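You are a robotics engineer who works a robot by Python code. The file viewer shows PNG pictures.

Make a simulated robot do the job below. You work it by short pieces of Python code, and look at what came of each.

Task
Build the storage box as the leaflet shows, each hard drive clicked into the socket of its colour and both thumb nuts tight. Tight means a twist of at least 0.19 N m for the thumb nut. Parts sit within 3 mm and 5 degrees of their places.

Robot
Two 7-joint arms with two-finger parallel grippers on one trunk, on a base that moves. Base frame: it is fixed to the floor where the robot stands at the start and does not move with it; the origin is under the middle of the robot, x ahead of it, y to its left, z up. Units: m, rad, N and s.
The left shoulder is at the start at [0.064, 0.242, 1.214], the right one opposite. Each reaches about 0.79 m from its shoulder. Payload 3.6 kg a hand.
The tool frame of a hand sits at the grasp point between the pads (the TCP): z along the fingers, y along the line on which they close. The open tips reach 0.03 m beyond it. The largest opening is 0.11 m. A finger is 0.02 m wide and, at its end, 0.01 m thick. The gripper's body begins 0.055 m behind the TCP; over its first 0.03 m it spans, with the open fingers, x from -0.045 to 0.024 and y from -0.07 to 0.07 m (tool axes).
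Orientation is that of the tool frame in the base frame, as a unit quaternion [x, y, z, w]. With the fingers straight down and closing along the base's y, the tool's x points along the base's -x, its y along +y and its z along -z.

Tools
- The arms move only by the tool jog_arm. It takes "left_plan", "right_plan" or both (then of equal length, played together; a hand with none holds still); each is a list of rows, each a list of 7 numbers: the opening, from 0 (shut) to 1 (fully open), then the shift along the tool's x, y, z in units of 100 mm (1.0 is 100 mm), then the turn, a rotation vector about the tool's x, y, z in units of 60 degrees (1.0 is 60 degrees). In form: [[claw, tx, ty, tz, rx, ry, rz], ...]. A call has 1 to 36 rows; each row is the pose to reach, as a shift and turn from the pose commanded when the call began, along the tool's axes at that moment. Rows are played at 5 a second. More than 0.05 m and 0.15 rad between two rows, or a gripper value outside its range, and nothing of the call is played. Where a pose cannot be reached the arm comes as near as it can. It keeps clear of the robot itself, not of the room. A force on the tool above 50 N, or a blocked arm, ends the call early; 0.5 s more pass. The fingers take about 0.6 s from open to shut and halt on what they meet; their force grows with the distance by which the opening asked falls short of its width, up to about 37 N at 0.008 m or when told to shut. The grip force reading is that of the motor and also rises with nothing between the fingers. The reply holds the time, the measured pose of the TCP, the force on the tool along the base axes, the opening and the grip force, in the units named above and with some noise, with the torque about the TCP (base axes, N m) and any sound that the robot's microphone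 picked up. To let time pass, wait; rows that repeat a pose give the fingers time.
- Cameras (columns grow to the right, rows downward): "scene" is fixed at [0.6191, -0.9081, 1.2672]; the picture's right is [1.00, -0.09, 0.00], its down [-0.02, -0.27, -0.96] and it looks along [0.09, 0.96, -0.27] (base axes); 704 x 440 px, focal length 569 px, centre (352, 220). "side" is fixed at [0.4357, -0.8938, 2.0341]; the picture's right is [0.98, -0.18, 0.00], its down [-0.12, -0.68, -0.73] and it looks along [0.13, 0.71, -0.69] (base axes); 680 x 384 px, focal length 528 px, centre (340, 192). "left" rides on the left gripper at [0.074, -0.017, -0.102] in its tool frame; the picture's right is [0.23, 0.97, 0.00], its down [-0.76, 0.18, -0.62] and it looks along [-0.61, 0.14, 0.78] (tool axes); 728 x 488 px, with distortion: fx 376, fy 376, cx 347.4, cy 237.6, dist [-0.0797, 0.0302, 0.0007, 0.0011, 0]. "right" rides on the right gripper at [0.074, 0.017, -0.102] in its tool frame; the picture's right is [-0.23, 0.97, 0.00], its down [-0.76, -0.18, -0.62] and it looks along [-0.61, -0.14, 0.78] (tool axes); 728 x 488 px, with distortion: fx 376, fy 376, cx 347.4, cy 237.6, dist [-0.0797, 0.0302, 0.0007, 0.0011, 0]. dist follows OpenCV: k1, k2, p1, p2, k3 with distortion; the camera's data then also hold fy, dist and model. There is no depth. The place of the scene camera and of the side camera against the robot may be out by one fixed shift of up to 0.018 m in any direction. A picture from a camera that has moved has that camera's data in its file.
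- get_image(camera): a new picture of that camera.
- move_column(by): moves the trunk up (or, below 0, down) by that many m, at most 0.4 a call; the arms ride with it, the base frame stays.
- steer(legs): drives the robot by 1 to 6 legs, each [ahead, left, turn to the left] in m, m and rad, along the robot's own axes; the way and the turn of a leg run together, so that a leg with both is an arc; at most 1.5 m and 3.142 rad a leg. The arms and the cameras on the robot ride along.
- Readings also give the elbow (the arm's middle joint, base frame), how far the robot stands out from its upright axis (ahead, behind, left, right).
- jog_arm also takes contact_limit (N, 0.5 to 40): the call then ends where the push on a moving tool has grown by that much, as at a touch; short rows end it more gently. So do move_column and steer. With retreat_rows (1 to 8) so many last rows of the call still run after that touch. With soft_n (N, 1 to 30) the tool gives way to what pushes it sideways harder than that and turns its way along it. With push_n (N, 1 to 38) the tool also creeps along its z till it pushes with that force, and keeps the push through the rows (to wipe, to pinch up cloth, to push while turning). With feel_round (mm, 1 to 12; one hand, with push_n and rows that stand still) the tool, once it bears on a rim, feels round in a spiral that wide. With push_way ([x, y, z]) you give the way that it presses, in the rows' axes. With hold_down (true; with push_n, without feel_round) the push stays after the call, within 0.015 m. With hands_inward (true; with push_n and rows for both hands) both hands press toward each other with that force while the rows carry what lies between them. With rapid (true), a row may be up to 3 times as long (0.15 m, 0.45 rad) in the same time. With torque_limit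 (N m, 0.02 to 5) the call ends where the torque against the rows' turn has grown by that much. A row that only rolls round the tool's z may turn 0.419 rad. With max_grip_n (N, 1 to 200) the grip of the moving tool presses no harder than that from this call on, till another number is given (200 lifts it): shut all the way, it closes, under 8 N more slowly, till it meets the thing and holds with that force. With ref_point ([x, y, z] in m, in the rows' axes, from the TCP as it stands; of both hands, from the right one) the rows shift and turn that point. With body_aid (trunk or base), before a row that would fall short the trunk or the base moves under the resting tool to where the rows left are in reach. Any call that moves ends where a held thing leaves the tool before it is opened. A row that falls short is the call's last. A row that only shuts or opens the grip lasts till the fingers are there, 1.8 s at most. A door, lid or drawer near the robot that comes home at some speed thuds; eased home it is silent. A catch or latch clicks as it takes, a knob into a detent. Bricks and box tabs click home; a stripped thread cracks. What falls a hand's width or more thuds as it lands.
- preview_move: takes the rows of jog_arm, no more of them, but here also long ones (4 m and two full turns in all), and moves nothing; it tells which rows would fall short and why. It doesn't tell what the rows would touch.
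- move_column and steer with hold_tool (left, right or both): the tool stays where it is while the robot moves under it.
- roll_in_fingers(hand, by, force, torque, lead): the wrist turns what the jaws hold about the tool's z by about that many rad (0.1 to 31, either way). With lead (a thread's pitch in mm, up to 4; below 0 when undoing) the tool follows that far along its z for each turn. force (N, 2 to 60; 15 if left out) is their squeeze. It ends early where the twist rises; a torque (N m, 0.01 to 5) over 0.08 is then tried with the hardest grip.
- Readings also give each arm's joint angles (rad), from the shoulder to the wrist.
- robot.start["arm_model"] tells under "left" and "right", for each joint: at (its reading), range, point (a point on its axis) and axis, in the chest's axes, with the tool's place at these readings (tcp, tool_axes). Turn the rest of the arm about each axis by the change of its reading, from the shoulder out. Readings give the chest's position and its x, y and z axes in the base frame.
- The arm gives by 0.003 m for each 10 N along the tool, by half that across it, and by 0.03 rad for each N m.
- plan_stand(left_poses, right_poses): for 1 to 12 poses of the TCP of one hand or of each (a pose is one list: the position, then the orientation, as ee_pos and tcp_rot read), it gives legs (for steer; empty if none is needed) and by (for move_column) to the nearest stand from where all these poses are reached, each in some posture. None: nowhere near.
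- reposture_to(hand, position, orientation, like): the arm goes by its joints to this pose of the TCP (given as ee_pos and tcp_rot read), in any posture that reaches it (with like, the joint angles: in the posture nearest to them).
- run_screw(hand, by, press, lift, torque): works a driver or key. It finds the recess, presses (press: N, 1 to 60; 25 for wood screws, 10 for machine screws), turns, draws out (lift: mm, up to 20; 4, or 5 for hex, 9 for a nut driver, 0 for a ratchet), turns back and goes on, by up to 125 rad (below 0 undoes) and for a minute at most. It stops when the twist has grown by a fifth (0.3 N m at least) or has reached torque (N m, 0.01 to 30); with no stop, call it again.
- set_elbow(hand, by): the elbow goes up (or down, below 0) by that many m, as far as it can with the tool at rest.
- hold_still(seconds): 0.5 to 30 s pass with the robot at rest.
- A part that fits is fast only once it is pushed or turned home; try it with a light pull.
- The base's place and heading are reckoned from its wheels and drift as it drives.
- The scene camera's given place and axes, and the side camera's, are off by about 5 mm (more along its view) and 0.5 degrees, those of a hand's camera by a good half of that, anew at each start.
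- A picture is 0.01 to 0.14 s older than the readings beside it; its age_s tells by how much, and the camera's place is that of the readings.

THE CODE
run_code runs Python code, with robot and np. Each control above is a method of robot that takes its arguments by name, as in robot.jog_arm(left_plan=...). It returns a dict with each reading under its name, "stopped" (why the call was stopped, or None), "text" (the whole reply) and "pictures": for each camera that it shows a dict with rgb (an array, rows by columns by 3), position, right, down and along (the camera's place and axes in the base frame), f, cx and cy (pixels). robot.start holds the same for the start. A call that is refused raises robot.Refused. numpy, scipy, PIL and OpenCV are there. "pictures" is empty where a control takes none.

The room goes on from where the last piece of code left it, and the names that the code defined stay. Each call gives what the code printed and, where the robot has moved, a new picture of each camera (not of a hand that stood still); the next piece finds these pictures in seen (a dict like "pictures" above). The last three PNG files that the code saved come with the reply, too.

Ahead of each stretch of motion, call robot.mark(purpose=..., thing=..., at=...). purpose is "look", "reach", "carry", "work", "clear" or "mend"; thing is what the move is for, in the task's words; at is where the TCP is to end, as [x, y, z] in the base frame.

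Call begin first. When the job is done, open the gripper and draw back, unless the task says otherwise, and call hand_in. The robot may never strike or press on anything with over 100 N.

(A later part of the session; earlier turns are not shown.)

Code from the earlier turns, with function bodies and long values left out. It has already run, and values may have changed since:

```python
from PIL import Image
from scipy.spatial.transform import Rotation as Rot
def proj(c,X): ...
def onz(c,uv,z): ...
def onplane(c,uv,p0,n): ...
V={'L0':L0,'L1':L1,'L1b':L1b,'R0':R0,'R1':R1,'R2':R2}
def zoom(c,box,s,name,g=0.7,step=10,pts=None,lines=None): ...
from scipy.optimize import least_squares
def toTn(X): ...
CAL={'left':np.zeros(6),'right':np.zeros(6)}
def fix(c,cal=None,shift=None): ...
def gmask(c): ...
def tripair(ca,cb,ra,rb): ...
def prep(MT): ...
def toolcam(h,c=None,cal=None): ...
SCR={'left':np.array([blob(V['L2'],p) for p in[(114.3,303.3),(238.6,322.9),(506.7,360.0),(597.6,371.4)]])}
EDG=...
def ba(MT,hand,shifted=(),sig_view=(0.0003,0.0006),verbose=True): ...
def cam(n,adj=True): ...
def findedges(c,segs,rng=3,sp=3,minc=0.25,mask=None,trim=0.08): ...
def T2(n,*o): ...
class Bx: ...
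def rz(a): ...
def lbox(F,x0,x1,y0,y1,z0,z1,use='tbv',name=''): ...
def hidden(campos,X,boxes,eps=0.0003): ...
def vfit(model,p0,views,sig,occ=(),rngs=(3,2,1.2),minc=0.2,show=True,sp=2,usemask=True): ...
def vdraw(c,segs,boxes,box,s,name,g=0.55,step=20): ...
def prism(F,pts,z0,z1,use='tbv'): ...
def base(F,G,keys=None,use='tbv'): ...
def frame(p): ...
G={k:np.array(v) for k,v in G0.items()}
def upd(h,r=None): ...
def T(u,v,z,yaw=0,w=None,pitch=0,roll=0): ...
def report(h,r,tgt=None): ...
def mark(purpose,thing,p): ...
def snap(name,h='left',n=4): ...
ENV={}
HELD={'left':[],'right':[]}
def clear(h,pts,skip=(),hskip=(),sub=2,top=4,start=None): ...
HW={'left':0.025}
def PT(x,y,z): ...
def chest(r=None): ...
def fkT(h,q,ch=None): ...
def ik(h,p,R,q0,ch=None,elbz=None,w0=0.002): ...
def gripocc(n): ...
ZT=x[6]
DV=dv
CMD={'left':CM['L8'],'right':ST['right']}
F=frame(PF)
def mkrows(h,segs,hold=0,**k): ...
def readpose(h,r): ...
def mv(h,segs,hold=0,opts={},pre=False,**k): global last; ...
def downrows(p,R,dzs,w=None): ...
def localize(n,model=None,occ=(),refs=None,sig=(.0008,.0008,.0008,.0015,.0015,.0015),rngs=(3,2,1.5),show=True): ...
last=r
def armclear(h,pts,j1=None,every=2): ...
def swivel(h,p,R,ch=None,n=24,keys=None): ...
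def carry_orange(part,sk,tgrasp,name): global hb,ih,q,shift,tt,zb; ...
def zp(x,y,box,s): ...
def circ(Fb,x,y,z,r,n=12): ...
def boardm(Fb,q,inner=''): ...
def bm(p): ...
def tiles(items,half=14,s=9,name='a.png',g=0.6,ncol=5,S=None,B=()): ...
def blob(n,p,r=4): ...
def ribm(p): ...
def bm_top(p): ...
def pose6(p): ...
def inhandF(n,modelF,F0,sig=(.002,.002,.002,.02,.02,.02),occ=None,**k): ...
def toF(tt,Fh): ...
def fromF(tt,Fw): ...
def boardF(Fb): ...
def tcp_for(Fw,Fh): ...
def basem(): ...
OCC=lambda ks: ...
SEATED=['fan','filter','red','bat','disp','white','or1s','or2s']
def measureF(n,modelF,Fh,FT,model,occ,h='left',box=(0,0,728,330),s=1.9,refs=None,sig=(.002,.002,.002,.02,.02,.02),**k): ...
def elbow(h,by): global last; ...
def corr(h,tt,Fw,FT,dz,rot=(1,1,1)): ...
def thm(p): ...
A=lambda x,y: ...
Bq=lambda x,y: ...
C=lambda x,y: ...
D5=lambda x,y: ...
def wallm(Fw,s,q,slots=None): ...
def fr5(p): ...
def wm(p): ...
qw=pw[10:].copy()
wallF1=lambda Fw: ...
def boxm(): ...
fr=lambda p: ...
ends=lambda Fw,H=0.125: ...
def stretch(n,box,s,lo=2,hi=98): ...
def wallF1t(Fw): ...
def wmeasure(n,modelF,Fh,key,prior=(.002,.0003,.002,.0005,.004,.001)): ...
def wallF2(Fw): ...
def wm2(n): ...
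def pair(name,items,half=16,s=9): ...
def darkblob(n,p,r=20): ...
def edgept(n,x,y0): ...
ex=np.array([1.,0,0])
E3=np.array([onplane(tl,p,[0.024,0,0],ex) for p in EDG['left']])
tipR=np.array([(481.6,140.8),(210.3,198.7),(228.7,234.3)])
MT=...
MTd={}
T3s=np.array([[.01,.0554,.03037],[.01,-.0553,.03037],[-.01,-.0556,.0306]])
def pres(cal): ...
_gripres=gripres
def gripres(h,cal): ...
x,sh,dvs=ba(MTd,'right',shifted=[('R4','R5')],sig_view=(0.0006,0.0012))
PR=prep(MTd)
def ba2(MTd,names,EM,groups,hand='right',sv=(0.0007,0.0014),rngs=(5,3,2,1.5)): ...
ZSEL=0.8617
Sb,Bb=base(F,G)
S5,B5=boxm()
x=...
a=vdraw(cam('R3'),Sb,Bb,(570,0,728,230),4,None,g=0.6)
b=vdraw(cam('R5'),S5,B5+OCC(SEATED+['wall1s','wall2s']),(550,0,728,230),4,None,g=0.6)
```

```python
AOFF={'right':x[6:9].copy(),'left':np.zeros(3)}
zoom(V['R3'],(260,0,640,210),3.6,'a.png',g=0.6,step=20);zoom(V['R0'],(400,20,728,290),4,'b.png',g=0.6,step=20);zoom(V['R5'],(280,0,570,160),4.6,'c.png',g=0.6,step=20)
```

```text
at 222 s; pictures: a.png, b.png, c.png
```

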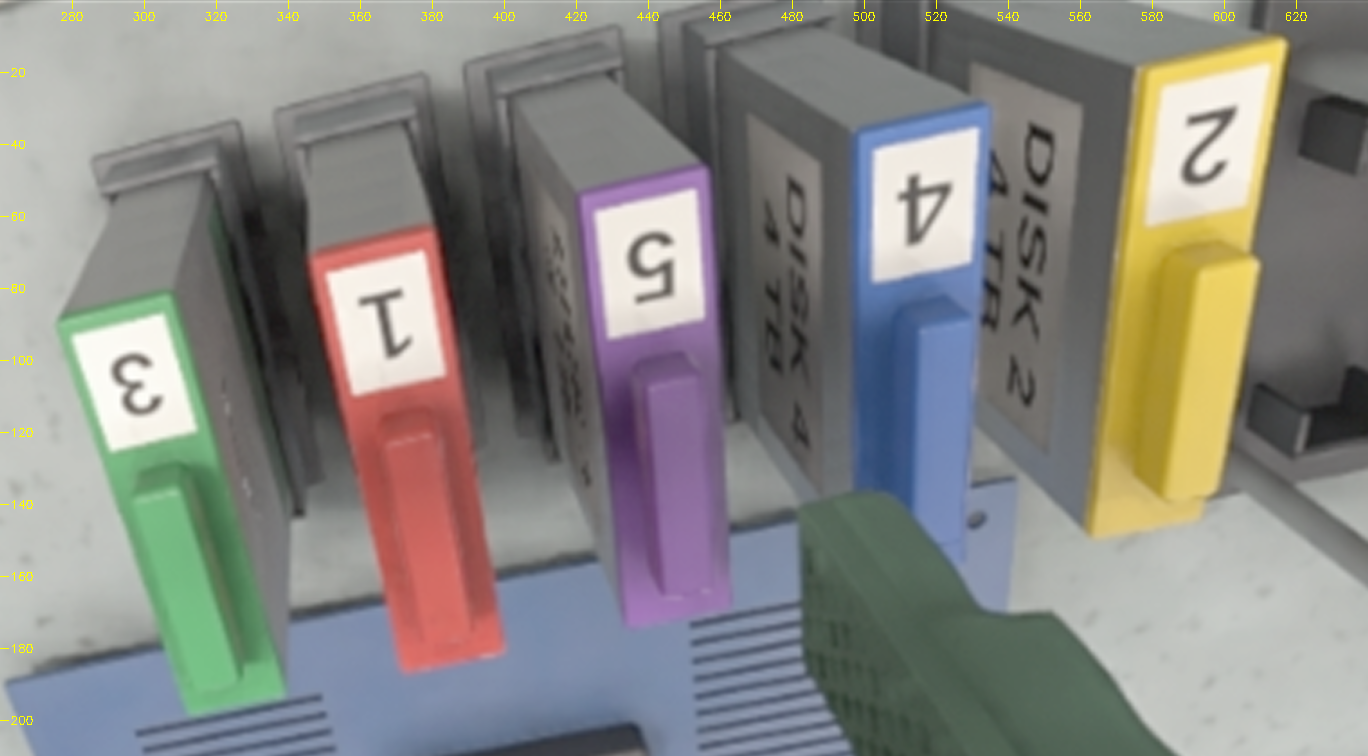

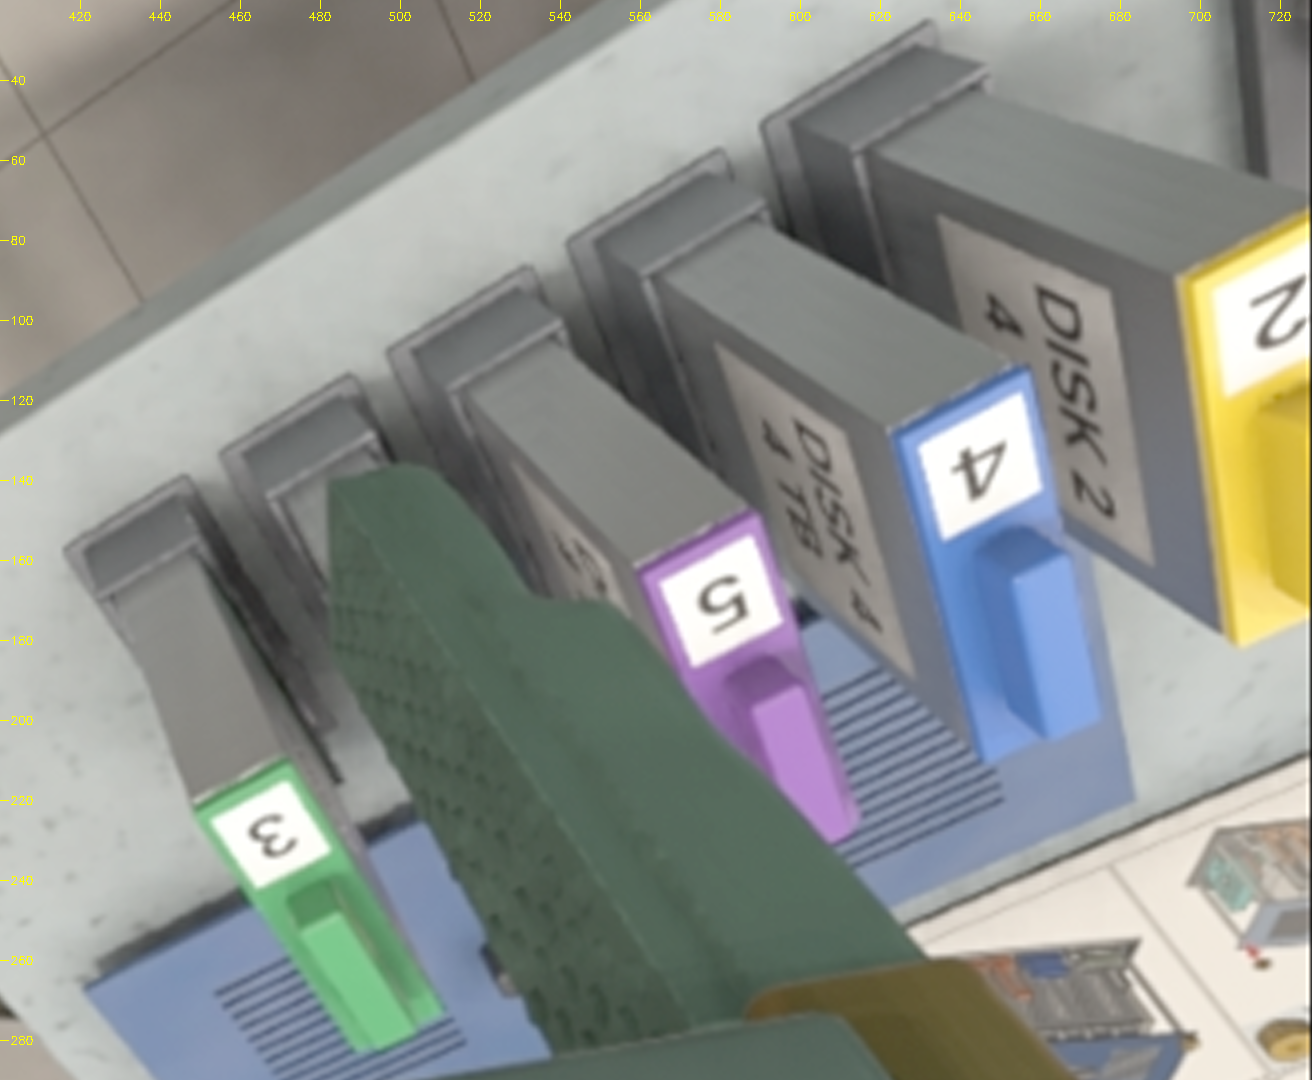

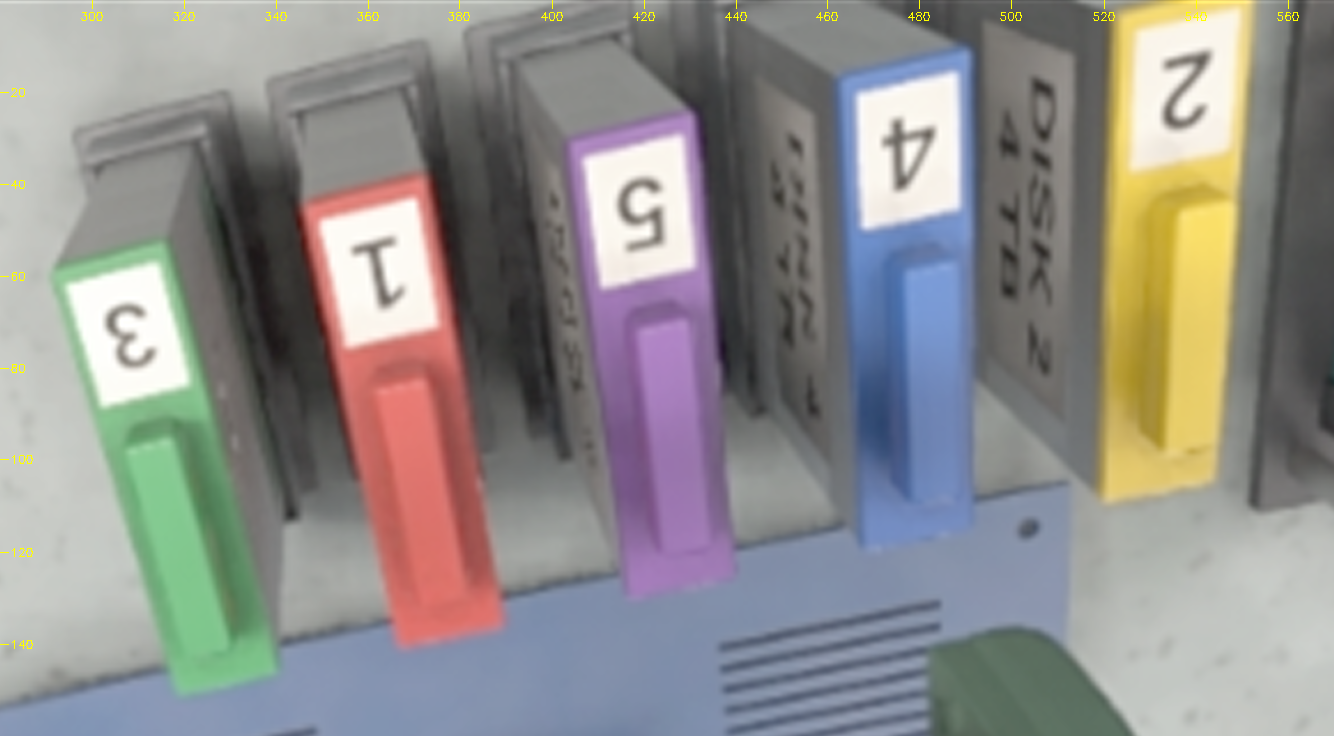

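```python
c0,c3,c5=cam('R0'),cam('R3'),cam('R5')
A3=lambda x,y:zp(x,y,(260,0),3.6);A0=lambda x,y:zp(x,y,(400,20),4);A5=lambda x,y:zp(x,y,(280,0),4.6)
for k,a,b,c in[('green FR',(58,322),(196,808),(53,271)),('green FL',(172,292),(292,760),(166,241)),('green BL',(286,697),(443,1015),(279,674)),('purple FR',(582,195),(640,572),(568,141)),('purple FL',(709,168),(760,514),(694,112)),('blue FR',(857,133),(893,433),(838,77)),('blue FL',(989,104),(1031,368),(969,47)),('yellow FR',(1142,70),(1185,281),(1114,10)),('yellow BR',(1090,538),(1237,646),(1103,503)),('purple h FR',(646,381),(752,712),(635,322)),('purple h FL',(700,370),(804,684),(688,313)),('purple h BL',(713,592),(859,820),(710,548)),('green h FR',(134,500),(306,935),(124,447)),('green h BR',(198,694),(358,1053),(183,657))]:
    T2(k,(c3,A3(*a)),(c0,A0(*b)),(c5,A5(*c)))
T2('red FR',(c3,A3(310,257)),(c5,A5(301,206)));T2('red BL',(c3,A3(505,654)),(c5,A5(504,628)))
T2('green holder rim FR',(c3,A3(100,195)),(c0,A0(97,600)));T2('purple holder rim FR',(c3,A3(499,97)),(c0,A0(447,388)))
T2('lid FL',(c3,A3(1017,478)),(c5,A5(1068,482)))
```

```text
green FR [ 0.4959 -0.5237  0.9987] [array([ 0.5, -0.4]), array([-0.5,  0.4]), array([ 0.1, -0. ])]
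green FL [ 0.4954 -0.4985  1.0003] [array([ 0.3, -0.1]), array([-0.4,  0.3]), array([ 0.2, -0.1])]
green BL [ 0.596  -0.4995  1.0016] [array([-0. , -0.1]), array([ 0.2, -0.1]), array([-0.2,  0.1])]
purple FR [ 0.4961 -0.4139  0.9992] [array([-0.4, -0.1]), array([ 0.2, -0.1]), array([0.2, 0.1])]
purple FL [ 0.4959 -0.3888  1.0014] [array([-0. , -0.3]), array([0., 0.]), array([0. , 0.2])]
blue FR [ 0.4965 -0.359   0.9979] [array([-0.4, -0.3]), array([ 0.3, -0.1]), array([0.1, 0.2])]
blue FL [ 0.4959 -0.3341  1.0011] [array([ 0.4, -0.3]), array([-0.3,  0.1]), array([-0.1,  0.2])]
yellow FR [ 0.4958 -0.3052  1.0001] [array([-0.3, -0.8]), array([0.1, 0.1]), array([0.2, 0.5])]
yellow BR [ 0.5975 -0.3044  1.0001] [array([0. , 0.1]), array([ 0., -0.]), array([-0., -0.])]
purple h FR [ 0.5289 -0.408   1.0196] [array([-0.1, -0.3]), array([ 0.5, -0.2]), array([-0.3,  0.4])]
purple h FL [ 0.5297 -0.3967  1.0182] [array([ 0.2, -0.2]), array([-0.1,  0.1]), array([0. , 0.1])]
purple h BL [ 0.5836 -0.3951  1.0126] [array([ 0.9, -1.2]), array([-2. ,  1.4]), array([1.2, 0.1])]
green h FR [ 0.5297 -0.516   1.0194] [array([-0.1, -0.5]), array([-0.3,  0.3]), array([0.5, 0.2])]
green h BR [ 0.5828 -0.5197  1.0125] [array([-2.2, -0.6]), array([ 2.3, -1.4]), array([-0.8,  1.2])]
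red FR [ 0.4959 -0.4697  0.9981] [array([-0.2,  0. ]), array([ 0.2, -0. ])]
red BL [ 0.5972 -0.4445  1.0006] [array([ 0.1, -0. ]), array([-0.,  0.])]
green holder rim FR [ 0.4936 -0.5285  0.8903] [array([-0.4,  0.2]), array([ 0.3, -0.3])]
purple holder rim FR [ 0.4953 -0.4171  0.8867] [array([ 0.1, -0. ]), array([-0.1,  0.1])]
lid FL [ 0.6427 -0.2694  0.8806] [array([-0.2,  0.2]), array([ 0.1, -0.1])]
at 222 s; pictures: none, as the robot has not moved
```

```python
def drivem(Fd,q,H=0.130,use='tv',label=True):
    hx,hy,gx,ga,gb_,gh,lx,la,lb=q;rc=lambda x,a,b:[(x-a,-b),(x-a,b),(x+a,b),(x+a,-b)]
    S=prism(Fd,rc(0,hx,hy),-H,0,use)+prism(Fd,rc(gx,ga,gb_),0,gh,'tv')+(prism(Fd,rc(lx,la,lb),0,0.0002,'t') if label else [])
    return S,[lbox(Fd,-hx,hx,-hy,hy,-H,0,name='held'),lbox(Fd,gx-ga,gx+ga,-gb_,gb_,0,gh,name='held')]
DN=['yellow','blue','purple','red','green']
def dm(p):
    S=[];B=[]
    for i in range(5):
        s,b=drivem(frame([p[3*i],p[3*i+1],p[15],p[3*i+2]]),p[16:]);S+=s;B+=b
    return S,B
pd0=sum([[0.5468,v,-0.008] for v in(-0.2915,-0.3465,-0.4015,-0.4568,-0.5118)],[])+[1.0,0.0508,0.013,0.008,0.025,0.006,0.019,-0.0355,0.012,0.010]
dh=[Bx([0.5468,v,0.875],[0.054,0.0165,0.013]) for v in(-0.2915,-0.3465,-0.4015,-0.4568,-0.5118)]
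vs={n:cam(n) for n in['R0','R1','R3','R4','R5']}
pd=vfit(dm,pd0,vs,[.001,.001,.004]*5+[.002]*10,occ=dh,minc=0.15,rngs=(3,2,1.5,1.2))
S,B=dm(pd);vdraw(cam('R3'),S,B+dh+gripocc('R3'),(260,0,640,210),3.6,'a.png',g=0.6);vdraw(cam('R0'),S,B+dh+gripocc('R0'),(400,20,728,290),4,'b.png',g=0.6)
zoom(V['R1'],(310,0,670,290),3.8,'c.png',g=0.6,step=20)
```

```text
fit [ 546.43 -292.     -1.51  546.21 -347.05   -4.86  545.95 -401.95   -5.19  545.69 -456.84   -4.3   545.43 -511.68   -3.2  1001.65   50.26   12.84   10.
   25.04    5.53   14.86  -33.71   13.25   10.27] 
  sd [0.05 0.05 0.89 0.04 0.04 0.75 0.04 0.03 0.74 0.04 0.02 0.85 0.04 0.02 0.66 0.08 0.02 0.02 0.06 0.05 0.02 0.09 0.03 0.02 0.02] n 4272 mad px 0.31
at 222 s; pictures: a.png, b.png, c.png
```

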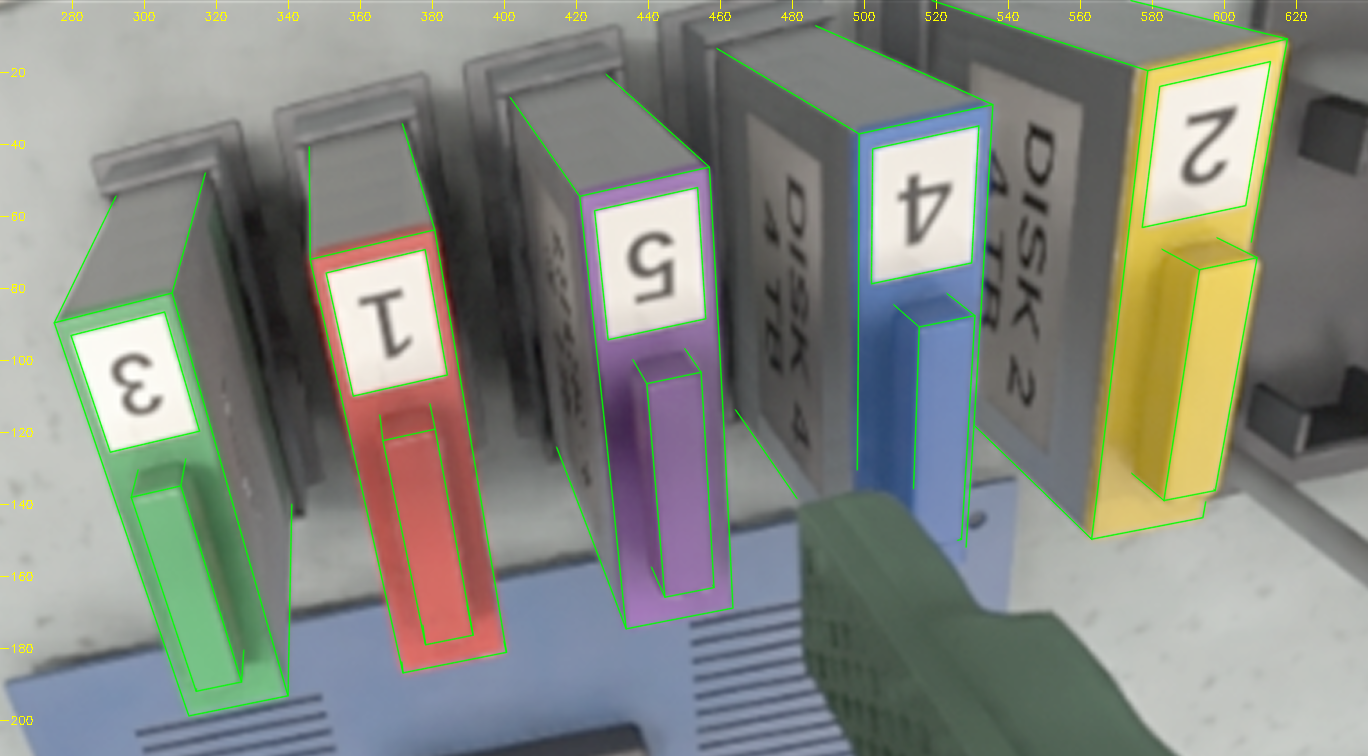

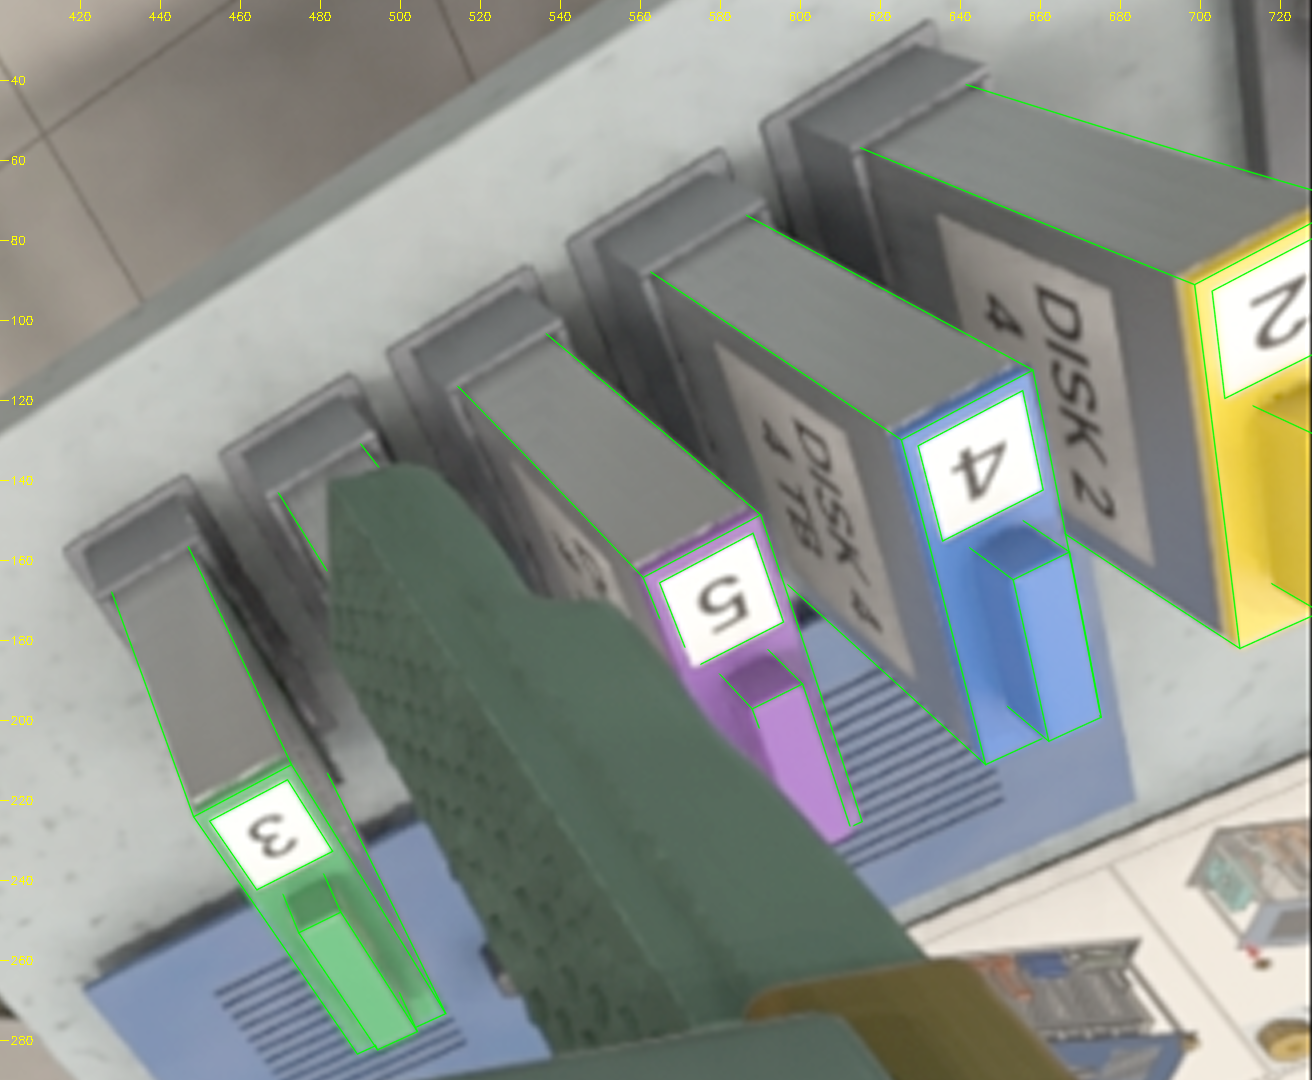

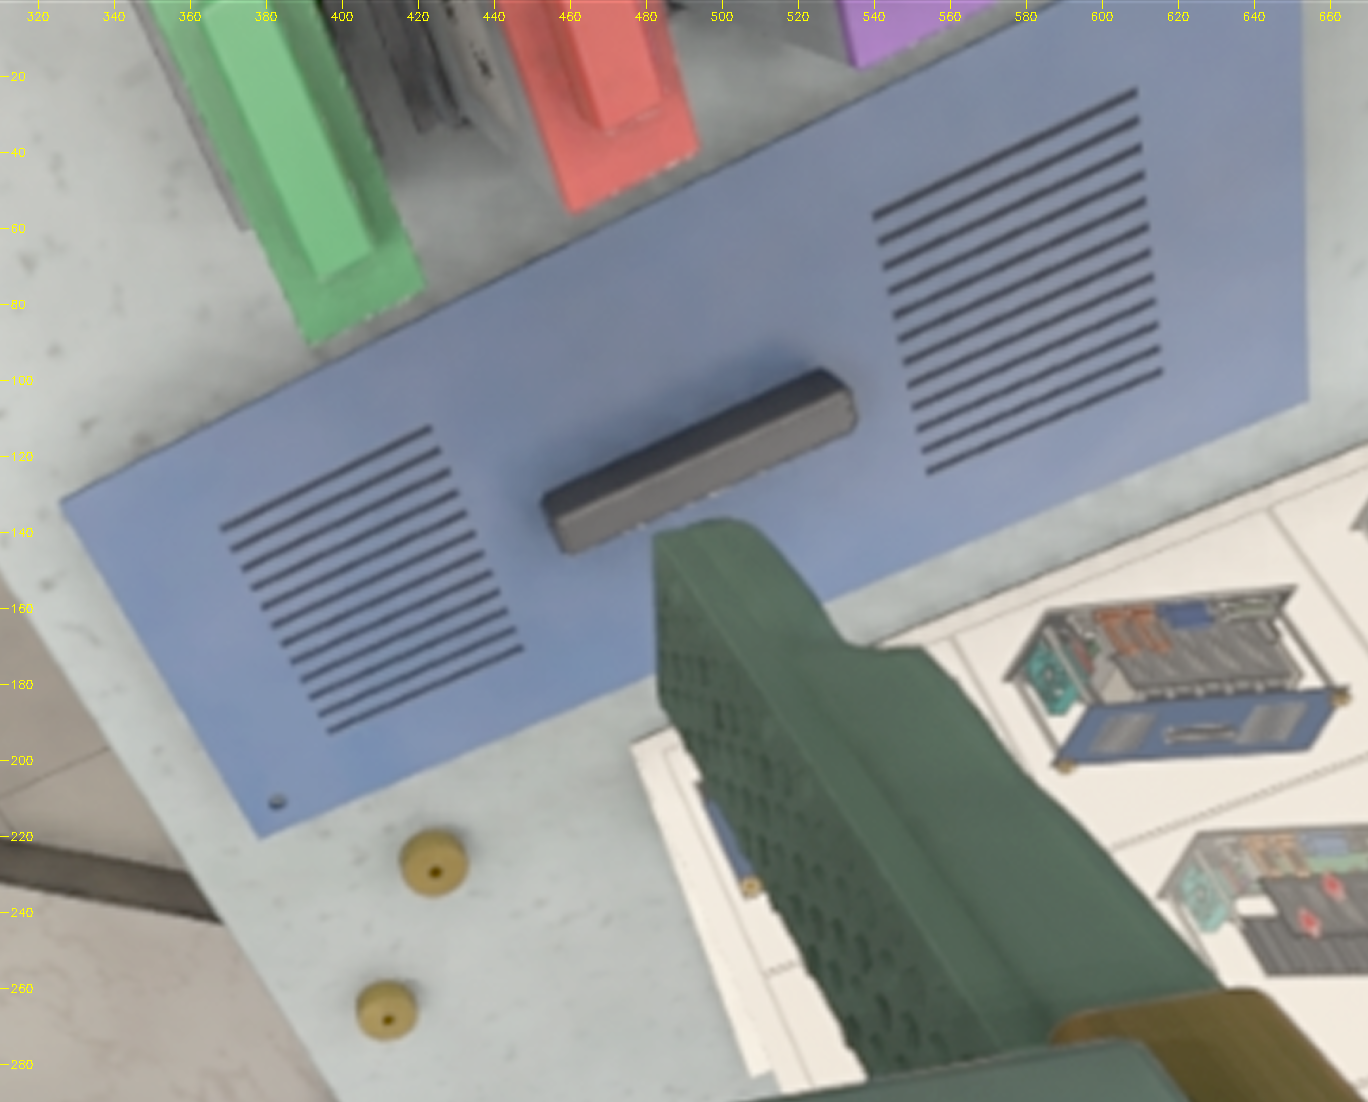

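```python
qd=pd[16:].copy();FD={k:frame([pd[3*i],pd[3*i+1],pd[15],-0.005]) for i,k in enumerate(DN)}
ENV.pop('drives')
for k in DN: ENV['d_'+k]=drivem(FD[k],qd)[1]
ENV['dholders']=dh
c1=cam('R1');A1=lambda x,y:zp(x,y,(310,0),3.8);B5=lambda x,y:(x/1.8,y/1.8)
zoom(V['R3'],(270,130,560,330),4.6,'a.png',g=0.6,step=20)
T2('lid FR',(c1,A1(59,502)),(c3,A3(6,682)),(c5,B5(494,280)))
T2('lid BR',(c1,A1(261,840)),(c5,B5(542,413)))
T2('hole BR',(c1,A1(278,801)),(c5,B5(551.5,402)))
T2('hole FL',(c3,A3(976,519)),(c5,A5(1028,528)))
T2('handle BR top',(c1,A1(566,555)),(c5,B5(667,340)));T2('handle BL top',(c1,A1(858,424)),(c5,B5(769,320)))
T2('nut1',(c1,A1(435,871)),(c5,B5(606.5,438)));T2('nut2',(c1,A1(388,1019)),(c5,B5(581,488)))
print(onz(c1,A1(1309,402),0.8806))
```

```text
lid FR [ 0.6438 -0.6158  0.8742] [array([0.7, 0. ]), array([0.2, 0. ]), array([-0.7, -0.1])]
lid BR [ 0.7788 -0.6138  0.8872] [array([-0.4, -0.4]), array([0.2, 0.4])]
hole BR [ 0.7677 -0.6015  0.8871] [array([0.1, 0.1]), array([-0. , -0.1])]
hole FL [ 0.6565 -0.2801  0.8771] [array([ 0., -0.]), array([-0.,  0.])]
handle BR top [ 0.7267 -0.4852  0.8877] [array([0.1, 0.1]), array([-0.1, -0.1])]
handle BL top [ 0.7216 -0.3983  0.8969] [array([0., 0.]), array([-0., -0.])]
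nut1 [ 0.8394 -0.5678  0.8645] [array([-0., -0.]), array([0., 0.])]
nut2 [ 0.9051 -0.613   0.86  ] [array([-0.1, -0.3]), array([-0. ,  0.3])]
[ 0.7868 -0.2693  0.8806]
at 222 s; pictures: a.png
```

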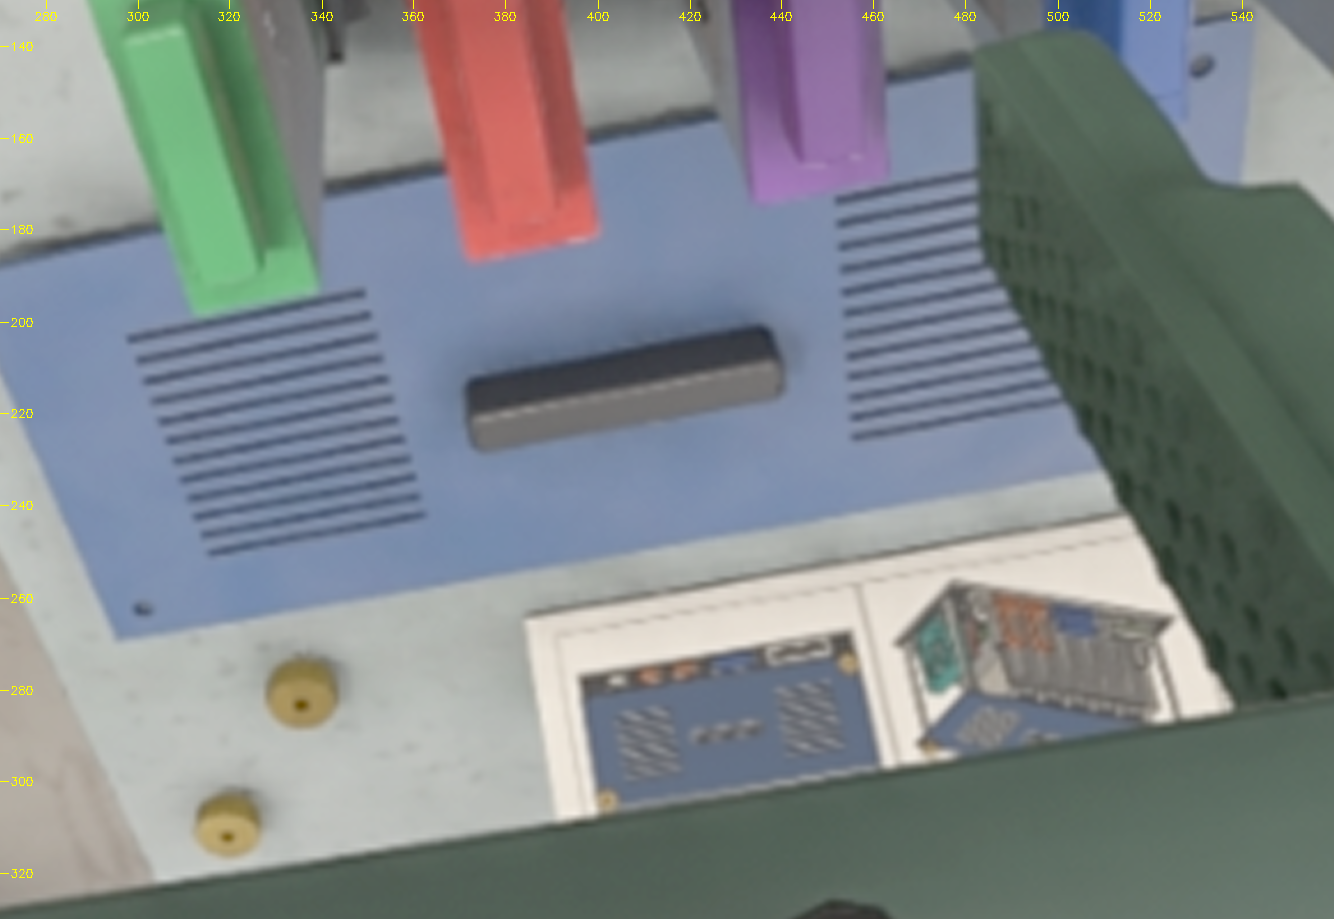

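```python
def lidm(Fl,q,use='t'):
    hx,hy,th,ga,gb_,gh,h1x,h1y,h2x,h2y,hr=q;rc=lambda a,b:[(-a,-b),(-a,b),(a,b),(a,-b)]
    S=prism(Fl,rc(hx,hy),-th,0,use)+prism(Fl,rc(ga,gb_),0,gh,'tb')+circ(Fl,h1x,h1y,0,hr,6)+circ(Fl,h2x,h2y,0,hr,6)
    return S,[lbox(Fl,-hx,hx,-hy,hy,-th,0,name='held'),lbox(Fl,-ga,ga,-gb_,gb_,0,gh,name='held')]
lm=lambda p:lidm(frame(p[:4]),p[4:])
pl=vfit(lm,[0.716,-0.442,0.877,-0.008,0.072,0.173,0.003,0.007,0.044,0.018,-0.06,0.161,0.06,-0.161,0.003],vs,[.003,.003,.005,.01,.003,.003,0,.002,.003,.004,0,0,0,0,0],occ=sum([ENV['d_'+k] for k in DN],[])+ENV['leaflet'],rngs=(4,3,2,1.2))
FL_=frame(pl[:4]);ENV['lid']=lm(pl)[1]
Bn=lambda x,y:zp(x,y,(270,130),4.6)
n1=T2('nut1',(c1,A1(435,871)),(c5,B5(606.5,438)),(c3,Bn(301,705)));n2=T2('nut2',(c1,A1(388,1019)),(c5,B5(581,488)),(c3,Bn(227,836)))
bx,by_,bh=last['robot x, y, heading'];B0=toTn(np.array([bx,by_,0]));H0=bh-np.radians(23);print(B0,np.degrees(H0))
def chest_at(u,v,hd,dz=0):
    Cp,CR=chest();Rr=rz(np.radians(hd)-H0);return Rr@(Cp-B0)+[u,v,dz],Rr@CR
keys=[('park',T(0.55,-0.40,1.20,0)),('purple',T(0.546,-0.402,1.034,0)),('up',T(0.546,-0.402,1.23,0)),('mid',T(0.58,-0.2,1.23,0)),('over p',T(0.598,-0.092,1.18,0)),('in p',T(0.598,-0.092,1.048,0)),('mid',T(0.58,-0.3,1.15,0)),('green',T(0.546,-0.512,1.034,0)),('up',T(0.546,-0.5,1.23,0)),('mid',T(0.58,-0.2,1.23,0)),('over r',T(0.598,0.068,1.2,0)),('in r',T(0.598,0.068,1.048,0)),('mid',T(0.65,-0.25,1.1,45)),('lid',T(0.716,-0.442,0.91,90)),('lid up',T(0.68,-0.40,1.10,90)),('lid on',T(0.598,-0.032,1.073,90))]
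def tour(ch,q,keys,h='right'):
    for nme,t in keys:
        q,e=ik(h,t[0],t[1],q,ch);P=fkT(h,q,ch)[2];print('%-8s'%nme,q.round(2),'err %.1f'%(e*1e3),'elbow',P[3].round(2))
ch=chest_at(0.17,-0.08,5);print('shoulder',fkT('right',np.array(last['right_joint angles']),ch)[2][1])
tour(ch,np.array(last['right_joint angles']),keys);print()
tour(ch,np.array([1.3,0.9,-1.3,1.85,1.3,-2.0,0.0]),keys)
```

```text
fit [ 715.46 -442.07  878.18   -6.42   71.51  174.35    3.      6.77   44.51   19.37  -60.    161.     60.   -161.      3.  ] 
  sd [0.3  0.08 0.53 0.75 0.13 0.23 0.   0.06 0.15 0.16 0.   0.   0.   0.   0.  ] n 628 mad px 0.26
nut1 [ 0.8319 -0.5662  0.8742] [array([ 0.3, -0.1]), array([-0.3,  0.1]), array([ 0.1, -0.2])]
nut2 [ 0.8921 -0.6095  0.8742] [array([ 0.2, -0.3]), array([-0.4,  0.3]), array([ 0.3, -0.1])]
[ 0.1689 -0.0786  0.    ] -14.692111970603063
shoulder [ 0.2279 -0.3177  1.3372]
park     [ 0.95  1.21 -0.6   2.15 -2.63  2.59  3.  ] err 0.1 elbow [ 0.37 -0.59  1.28]
purple   [ 0.27  1.   -0.3   2.09 -2.86  2.26  3.  ] err 7.8 elbow [ 0.31 -0.57  1.17]
up       [ 1.04  1.2  -0.59  2.14 -2.74  2.79  2.85] err 0.1 elbow [ 0.37 -0.59  1.29]
mid      [ 1.37  0.6  -0.98  1.86 -2.86  2.86  3.  ] err 39.5 elbow [ 0.51 -0.45  1.29]
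over p   [ 1.42  0.22 -1.15  1.44 -2.86  2.79  3.  ] err 64.9 elbow [ 0.54 -0.33  1.29]
in p     [ 1.1   0.2  -1.08  1.32 -2.86  2.45  3.  ] err 83.4 elbow [ 0.51 -0.33  1.2 ]
mid      [ 1.    0.87 -0.76  2.03 -2.86  2.68  3.  ] err 21.8 elbow [ 0.44 -0.53  1.23]
green    [-0.02  1.03  0.1   1.93 -2.86  2.22  2.7 ] err 0.1 elbow [ 0.27 -0.58  1.18]
up       [ 0.59  1.38 -0.15  1.99 -2.7   2.69  2.58] err 0.1 elbow [ 0.31 -0.62  1.3 ]
mid      [ 1.37  0.6  -0.98  1.86 -2.86  2.86  3.  ] err 39.5 elbow [ 0.51 -0.45  1.29]
over r   [ 1.61 -0.4  -1.19  0.62 -2.86  2.62  3.  ] err 60.0 elbow [ 0.49 -0.15  1.35]
in r     [ 1.28 -0.4  -1.09  0.5  -2.86  2.22  3.  ] err 84.3 elbow [ 0.48 -0.15  1.26]
mid      [ 1.16  0.69 -1.09  1.75 -2.7   2.25  2.57] err 0.0 elbow [ 0.48 -0.48  1.24]
lid      [ 0.92  0.73 -1.07  0.98 -2.45  1.55  1.38] err 0.1 elbow [ 0.44 -0.49  1.19]
lid up   [ 1.2   0.98 -1.12  1.59 -2.49  2.05  1.51] err 0.0 elbow [ 0.43 -0.55  1.27]
lid on   [ 1.2   0.13 -1.28  1.53 -2.79  2.21  2.17] err 0.0 elbow [ 0.52 -0.31  1.22]

park     [ 1.68  1.34 -1.45  2.15  2.41 -2.12  1.63] err 0.1 elbow [ 0.35 -0.61  1.35]
purple   [ 1.3   1.32 -1.6   2.11  1.79 -1.57  1.37] err 0.0 elbow [ 0.35 -0.6   1.3 ]
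up       [ 1.83  1.34 -1.52  2.14  2.53 -2.2   1.68] err 0.1 elbow [ 0.35 -0.61  1.36]
mid      [ 1.83  0.7  -1.56  1.97  2.45 -2.02  2.03] err 0.0 elbow [ 0.49 -0.47  1.39]
over p   [ 1.71  0.36 -1.58  1.73  2.28 -1.92  2.07] err 0.0 elbow [ 0.53 -0.37  1.37]
in p     [ 1.43  0.35 -1.65  1.68  1.92 -1.74  1.97] err 0.0 elbow [ 0.53 -0.37  1.28]
mid      [ 1.62  1.02 -1.57  2.09  2.2  -1.92  1.77] err 0.0 elbow [ 0.44 -0.55  1.34]
green    [ 1.41  1.52 -1.73  1.93  1.85 -1.46  0.95] err 0.0 elbow [ 0.3  -0.62  1.32]
up       [ 1.78  1.53 -1.47  1.99  2.52 -2.29  1.39] err 0.1 elbow [ 0.29 -0.62  1.35]
mid      [ 1.84  0.7  -1.57  1.97  2.45 -2.01  2.03] err 0.0 elbow [ 0.49 -0.47  1.39]
over r   [ 1.76 -0.17 -1.59  1.14  2.35 -1.94  2.02] err 0.0 elbow [ 0.52 -0.21  1.38]
in r     [ 1.47 -0.19 -1.72  1.09  2.01 -1.67  1.89] err 0.0 elbow [ 0.52 -0.2   1.29]
mid      [ 1.47  0.76 -1.53  1.75  2.05 -1.86  0.88] err 0.0 elbow [ 0.49 -0.49  1.3 ]
lid      [ 1.1   0.77 -1.45  0.98  1.78 -1.38 -0.87] err 0.1 elbow [ 0.46 -0.5   1.22]
lid up   [ 1.47  1.02 -1.51  1.59  2.06 -1.82 -0.35] err 0.0 elbow [ 0.43 -0.55  1.31]
lid on   [ 1.51  0.16 -1.67  1.53  2.01 -1.74  0.43] err 0.0 elbow [ 0.54 -0.31  1.3 ]
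at 222 s; pictures: none, as the robot has not moved
```

```python
HELD['left']=[];HW['left']=0;pc,R=CMD['left']
s0=[downrows(pc,R,[-2.3]),0.032,[(pc+[0,0,.06],R,.032)]]
s1=[[(pc+[-.005,.01,.11],R,.032),T(0.60,0.14,1.135,-80,.032),T(0.55,0.30,1.15,-65,.032)]]
rows,pts=mkrows('left',s0+s1);d=clear('left',pts[2:],start=pts[1],top=4);armclear('left',pts)
if d>0.004:
    mark('clear','second grey cage wall',[0.55,0.30,1.15]);r=mv('left',s0)
    snap('L59',n=6)
    r=mv('left',s1);snap('L60',n=4)
    V['L59']['extra']=[];tt=localize('L59',boxm(),OCC(SEATED+['wall1s','wall2s']),rngs=(4,3,2,1.5,1.2))
    def wms(p):
        f=lambda k,q:(PT(G[k][0]+q[0]+q[2]*0.1245,0.01988+q[1],0.1245+q[3]),F[1]@Rot.from_rotvec([0,q[2],0]).as_matrix())
        S1,B1=wallm(f('wf',p[:4]),1,qw);S2,B2=wallm(f('wb',p[4:]),-1,qw);return S1+S2,B1+B2
    pws=vfit(wms,np.zeros(8),{'L59':cam('L59')},[.0003,.0005,.01,.0005]*2,occ=OCC(['s_wf','s_wb','boardS'])+gripocc('L59'),minc=0.12)
    print('wall tops x',(G['wf'][0]+pws[0]+pws[2]*.1245)*1e3,(G['wb'][0]+pws[4]+pws[6]*.1245)*1e3)
    S,B=wms(pws);vdraw(cam('L59'),S,B+gripocc('L59'),(100,0,480,300),3,'a.png',g=0.6)
```

```text
clearance: [(('finger', 'wall2s'), np.float64(9.0), 0), (('tip', 'wall2s'), np.float64(9.0), 0), (('body', 'wall2s'), np.float64(53.4), 0)]
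arm clearance 98 ('posts', 1) end q [ 1.32  1.81 -1.31  2.21  2.18 -1.82  0.11] elbow [0.307 0.456 1.358]
t=224.3 left p=[ 647.   -33.9 1045.1] ypr=[-90.36   0.17  -0.12] F=[ 1.  -0.2  0.4] M=[ 0.03 -0.01 -0.01] w=0.0316 gf=0.1 stopped=None
   miss mm=[ 0.91 -0.93 -0.76] mrad=[ 3.  -2.1 -1.5] ee-cam=[-1.9  0.1 -0.2]
t=227.0 left p=[ 551.6  300.  1150.8] ypr=[-65.16   0.03   0.13] F=[ 0.4 -0.1 -0.4] M=[ 0.01 -0.   -0.04] w=0.0316 gf=0.0 stopped=None
   miss mm=[ 1.62 -0.02  0.83] mrad=[-0.5  2.3 -2.8] ee-cam=[-1.  -0.7  0.2]
L59 adj [-0.64 -0.41 -1.28  0.08 -0.81 -0.37] matches [5, 12] edges (243, np.float64(0.2))
  true tcp [ 646.05  -33.01 1045.85] [-90.37   0.17  -0.07] true-cmd [  96.05 -333.01 -104.15] [   3.1   -0.5 -442.8]
fit [-0.09 -0.67  6.45 -0.46  0.08 -0.    0.81  0.11] 
  sd [0.08 0.06 0.68 0.13 0.07 0.07 0.7  0.16] n 762 mad px 0.41
wall tops x -37.633621621056385 68.56402194626871
at 227 s; pictures: scene, left, side, a.png
```

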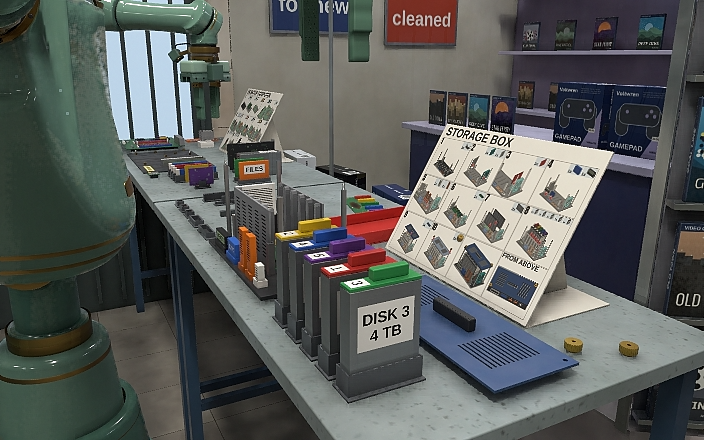

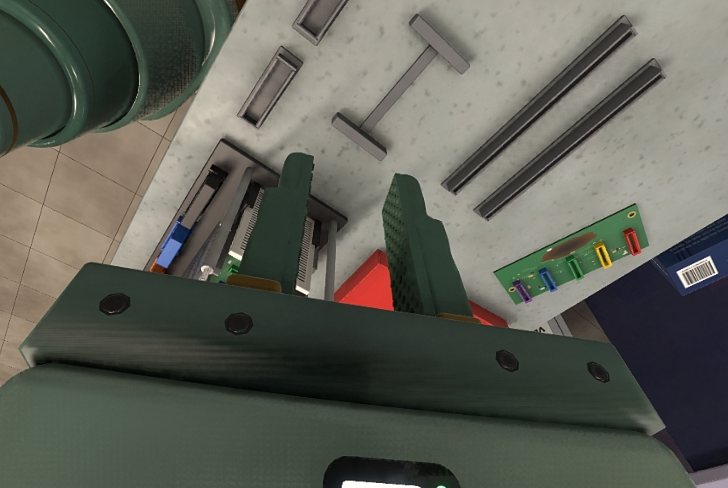

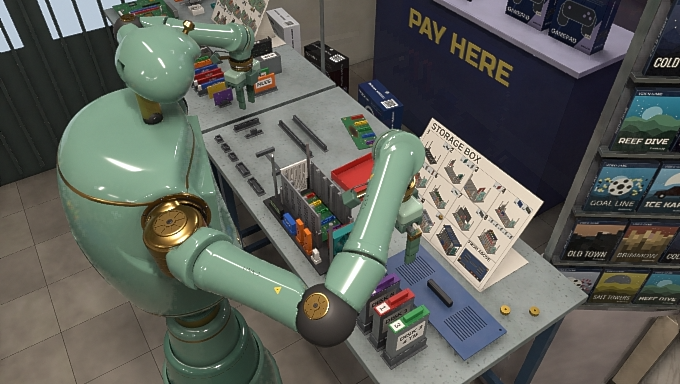

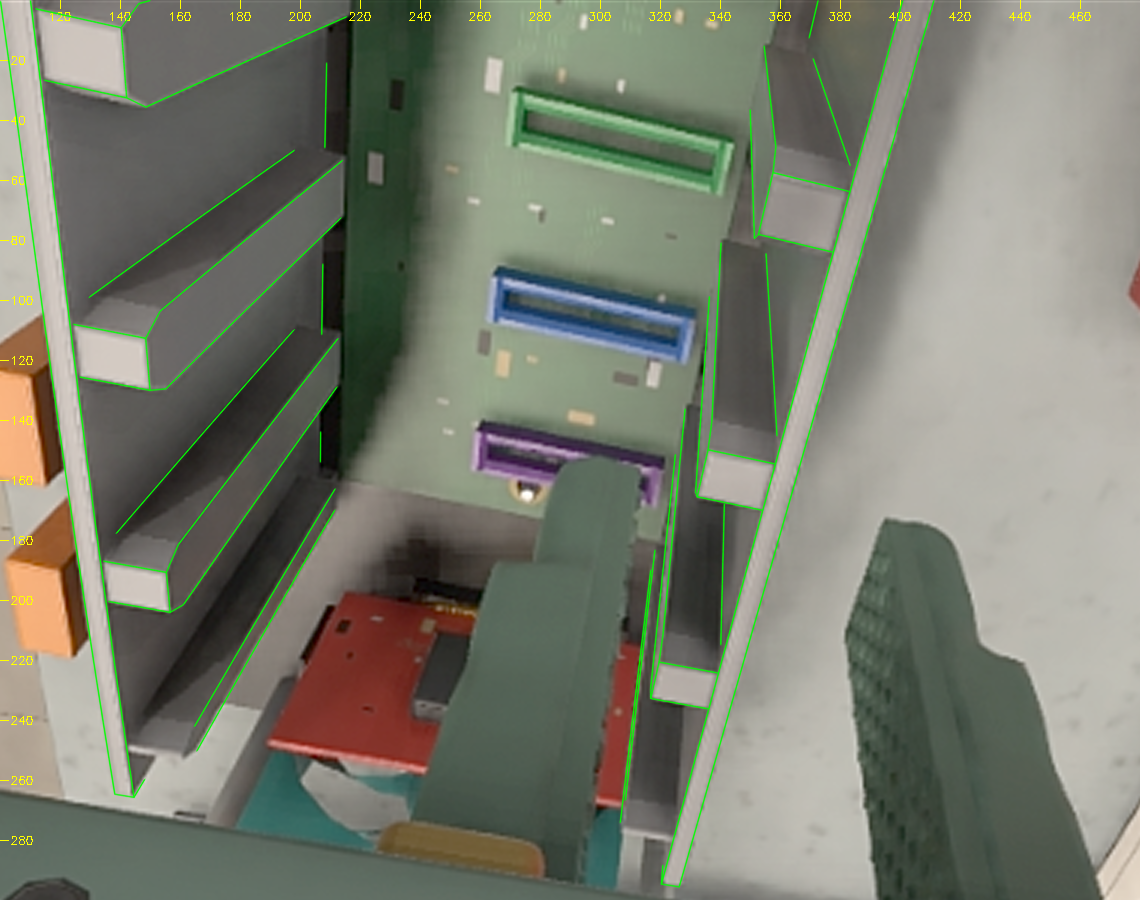

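```python
W1s=(PT(-0.03763,0.0195,0.1245),F[1]@Rot.from_rotvec([0,0.0064,0]).as_matrix());W2s=(PT(0.06856,0.0199,0.1245),F[1])
ENV['wall1s']=wallm(W1s,1,qw)[1];ENV['wall2s']=wallm(W2s,-1,qw)[1]
mark('reach','purple hard drive',[0.546,-0.402,1.034])
r=robot.steer(legs=[[0,0,0.436]]);last=r
for h in('left','right'): upd(h);report(h,r);CMD[h]=readpose(h,r)
print(r['robot x, y, heading'],r['chest position'],r['right_joint angles'],r['stopped'])
snap('R6','right',n=8);snap('L61','left',n=6)
zoom(V['R6'],(0,0,728,488),1.8,'a.png',g=0.7,step=40)
```

```text
t=228.6 left p=[ 356.4  424.3 1149.6] ypr=[-40.3   -0.01  -0.01] F=[-0.1  0.3 -0.1] M=[-0.01 -0.05  0.01] w=0.0316 gf=0.2 stopped=None
t=228.6 right p=[ 633.9 -296.5 1289.8] ypr=[24.98 -0.34  0.08] F=[ 0.5 -0.2 -0.4] M=[ 0.02 -0.01  0.01] w=0.11 gf=0.1 stopped=None
[0.1854, -0.004, 0.571] [0.2027, 0.0025, 1.3373] [1.749, 0.99, -1.276, 1.847, -2.379, 2.512, 2.789] None
at 229 s; pictures: scene, right, left, side, a.png
```

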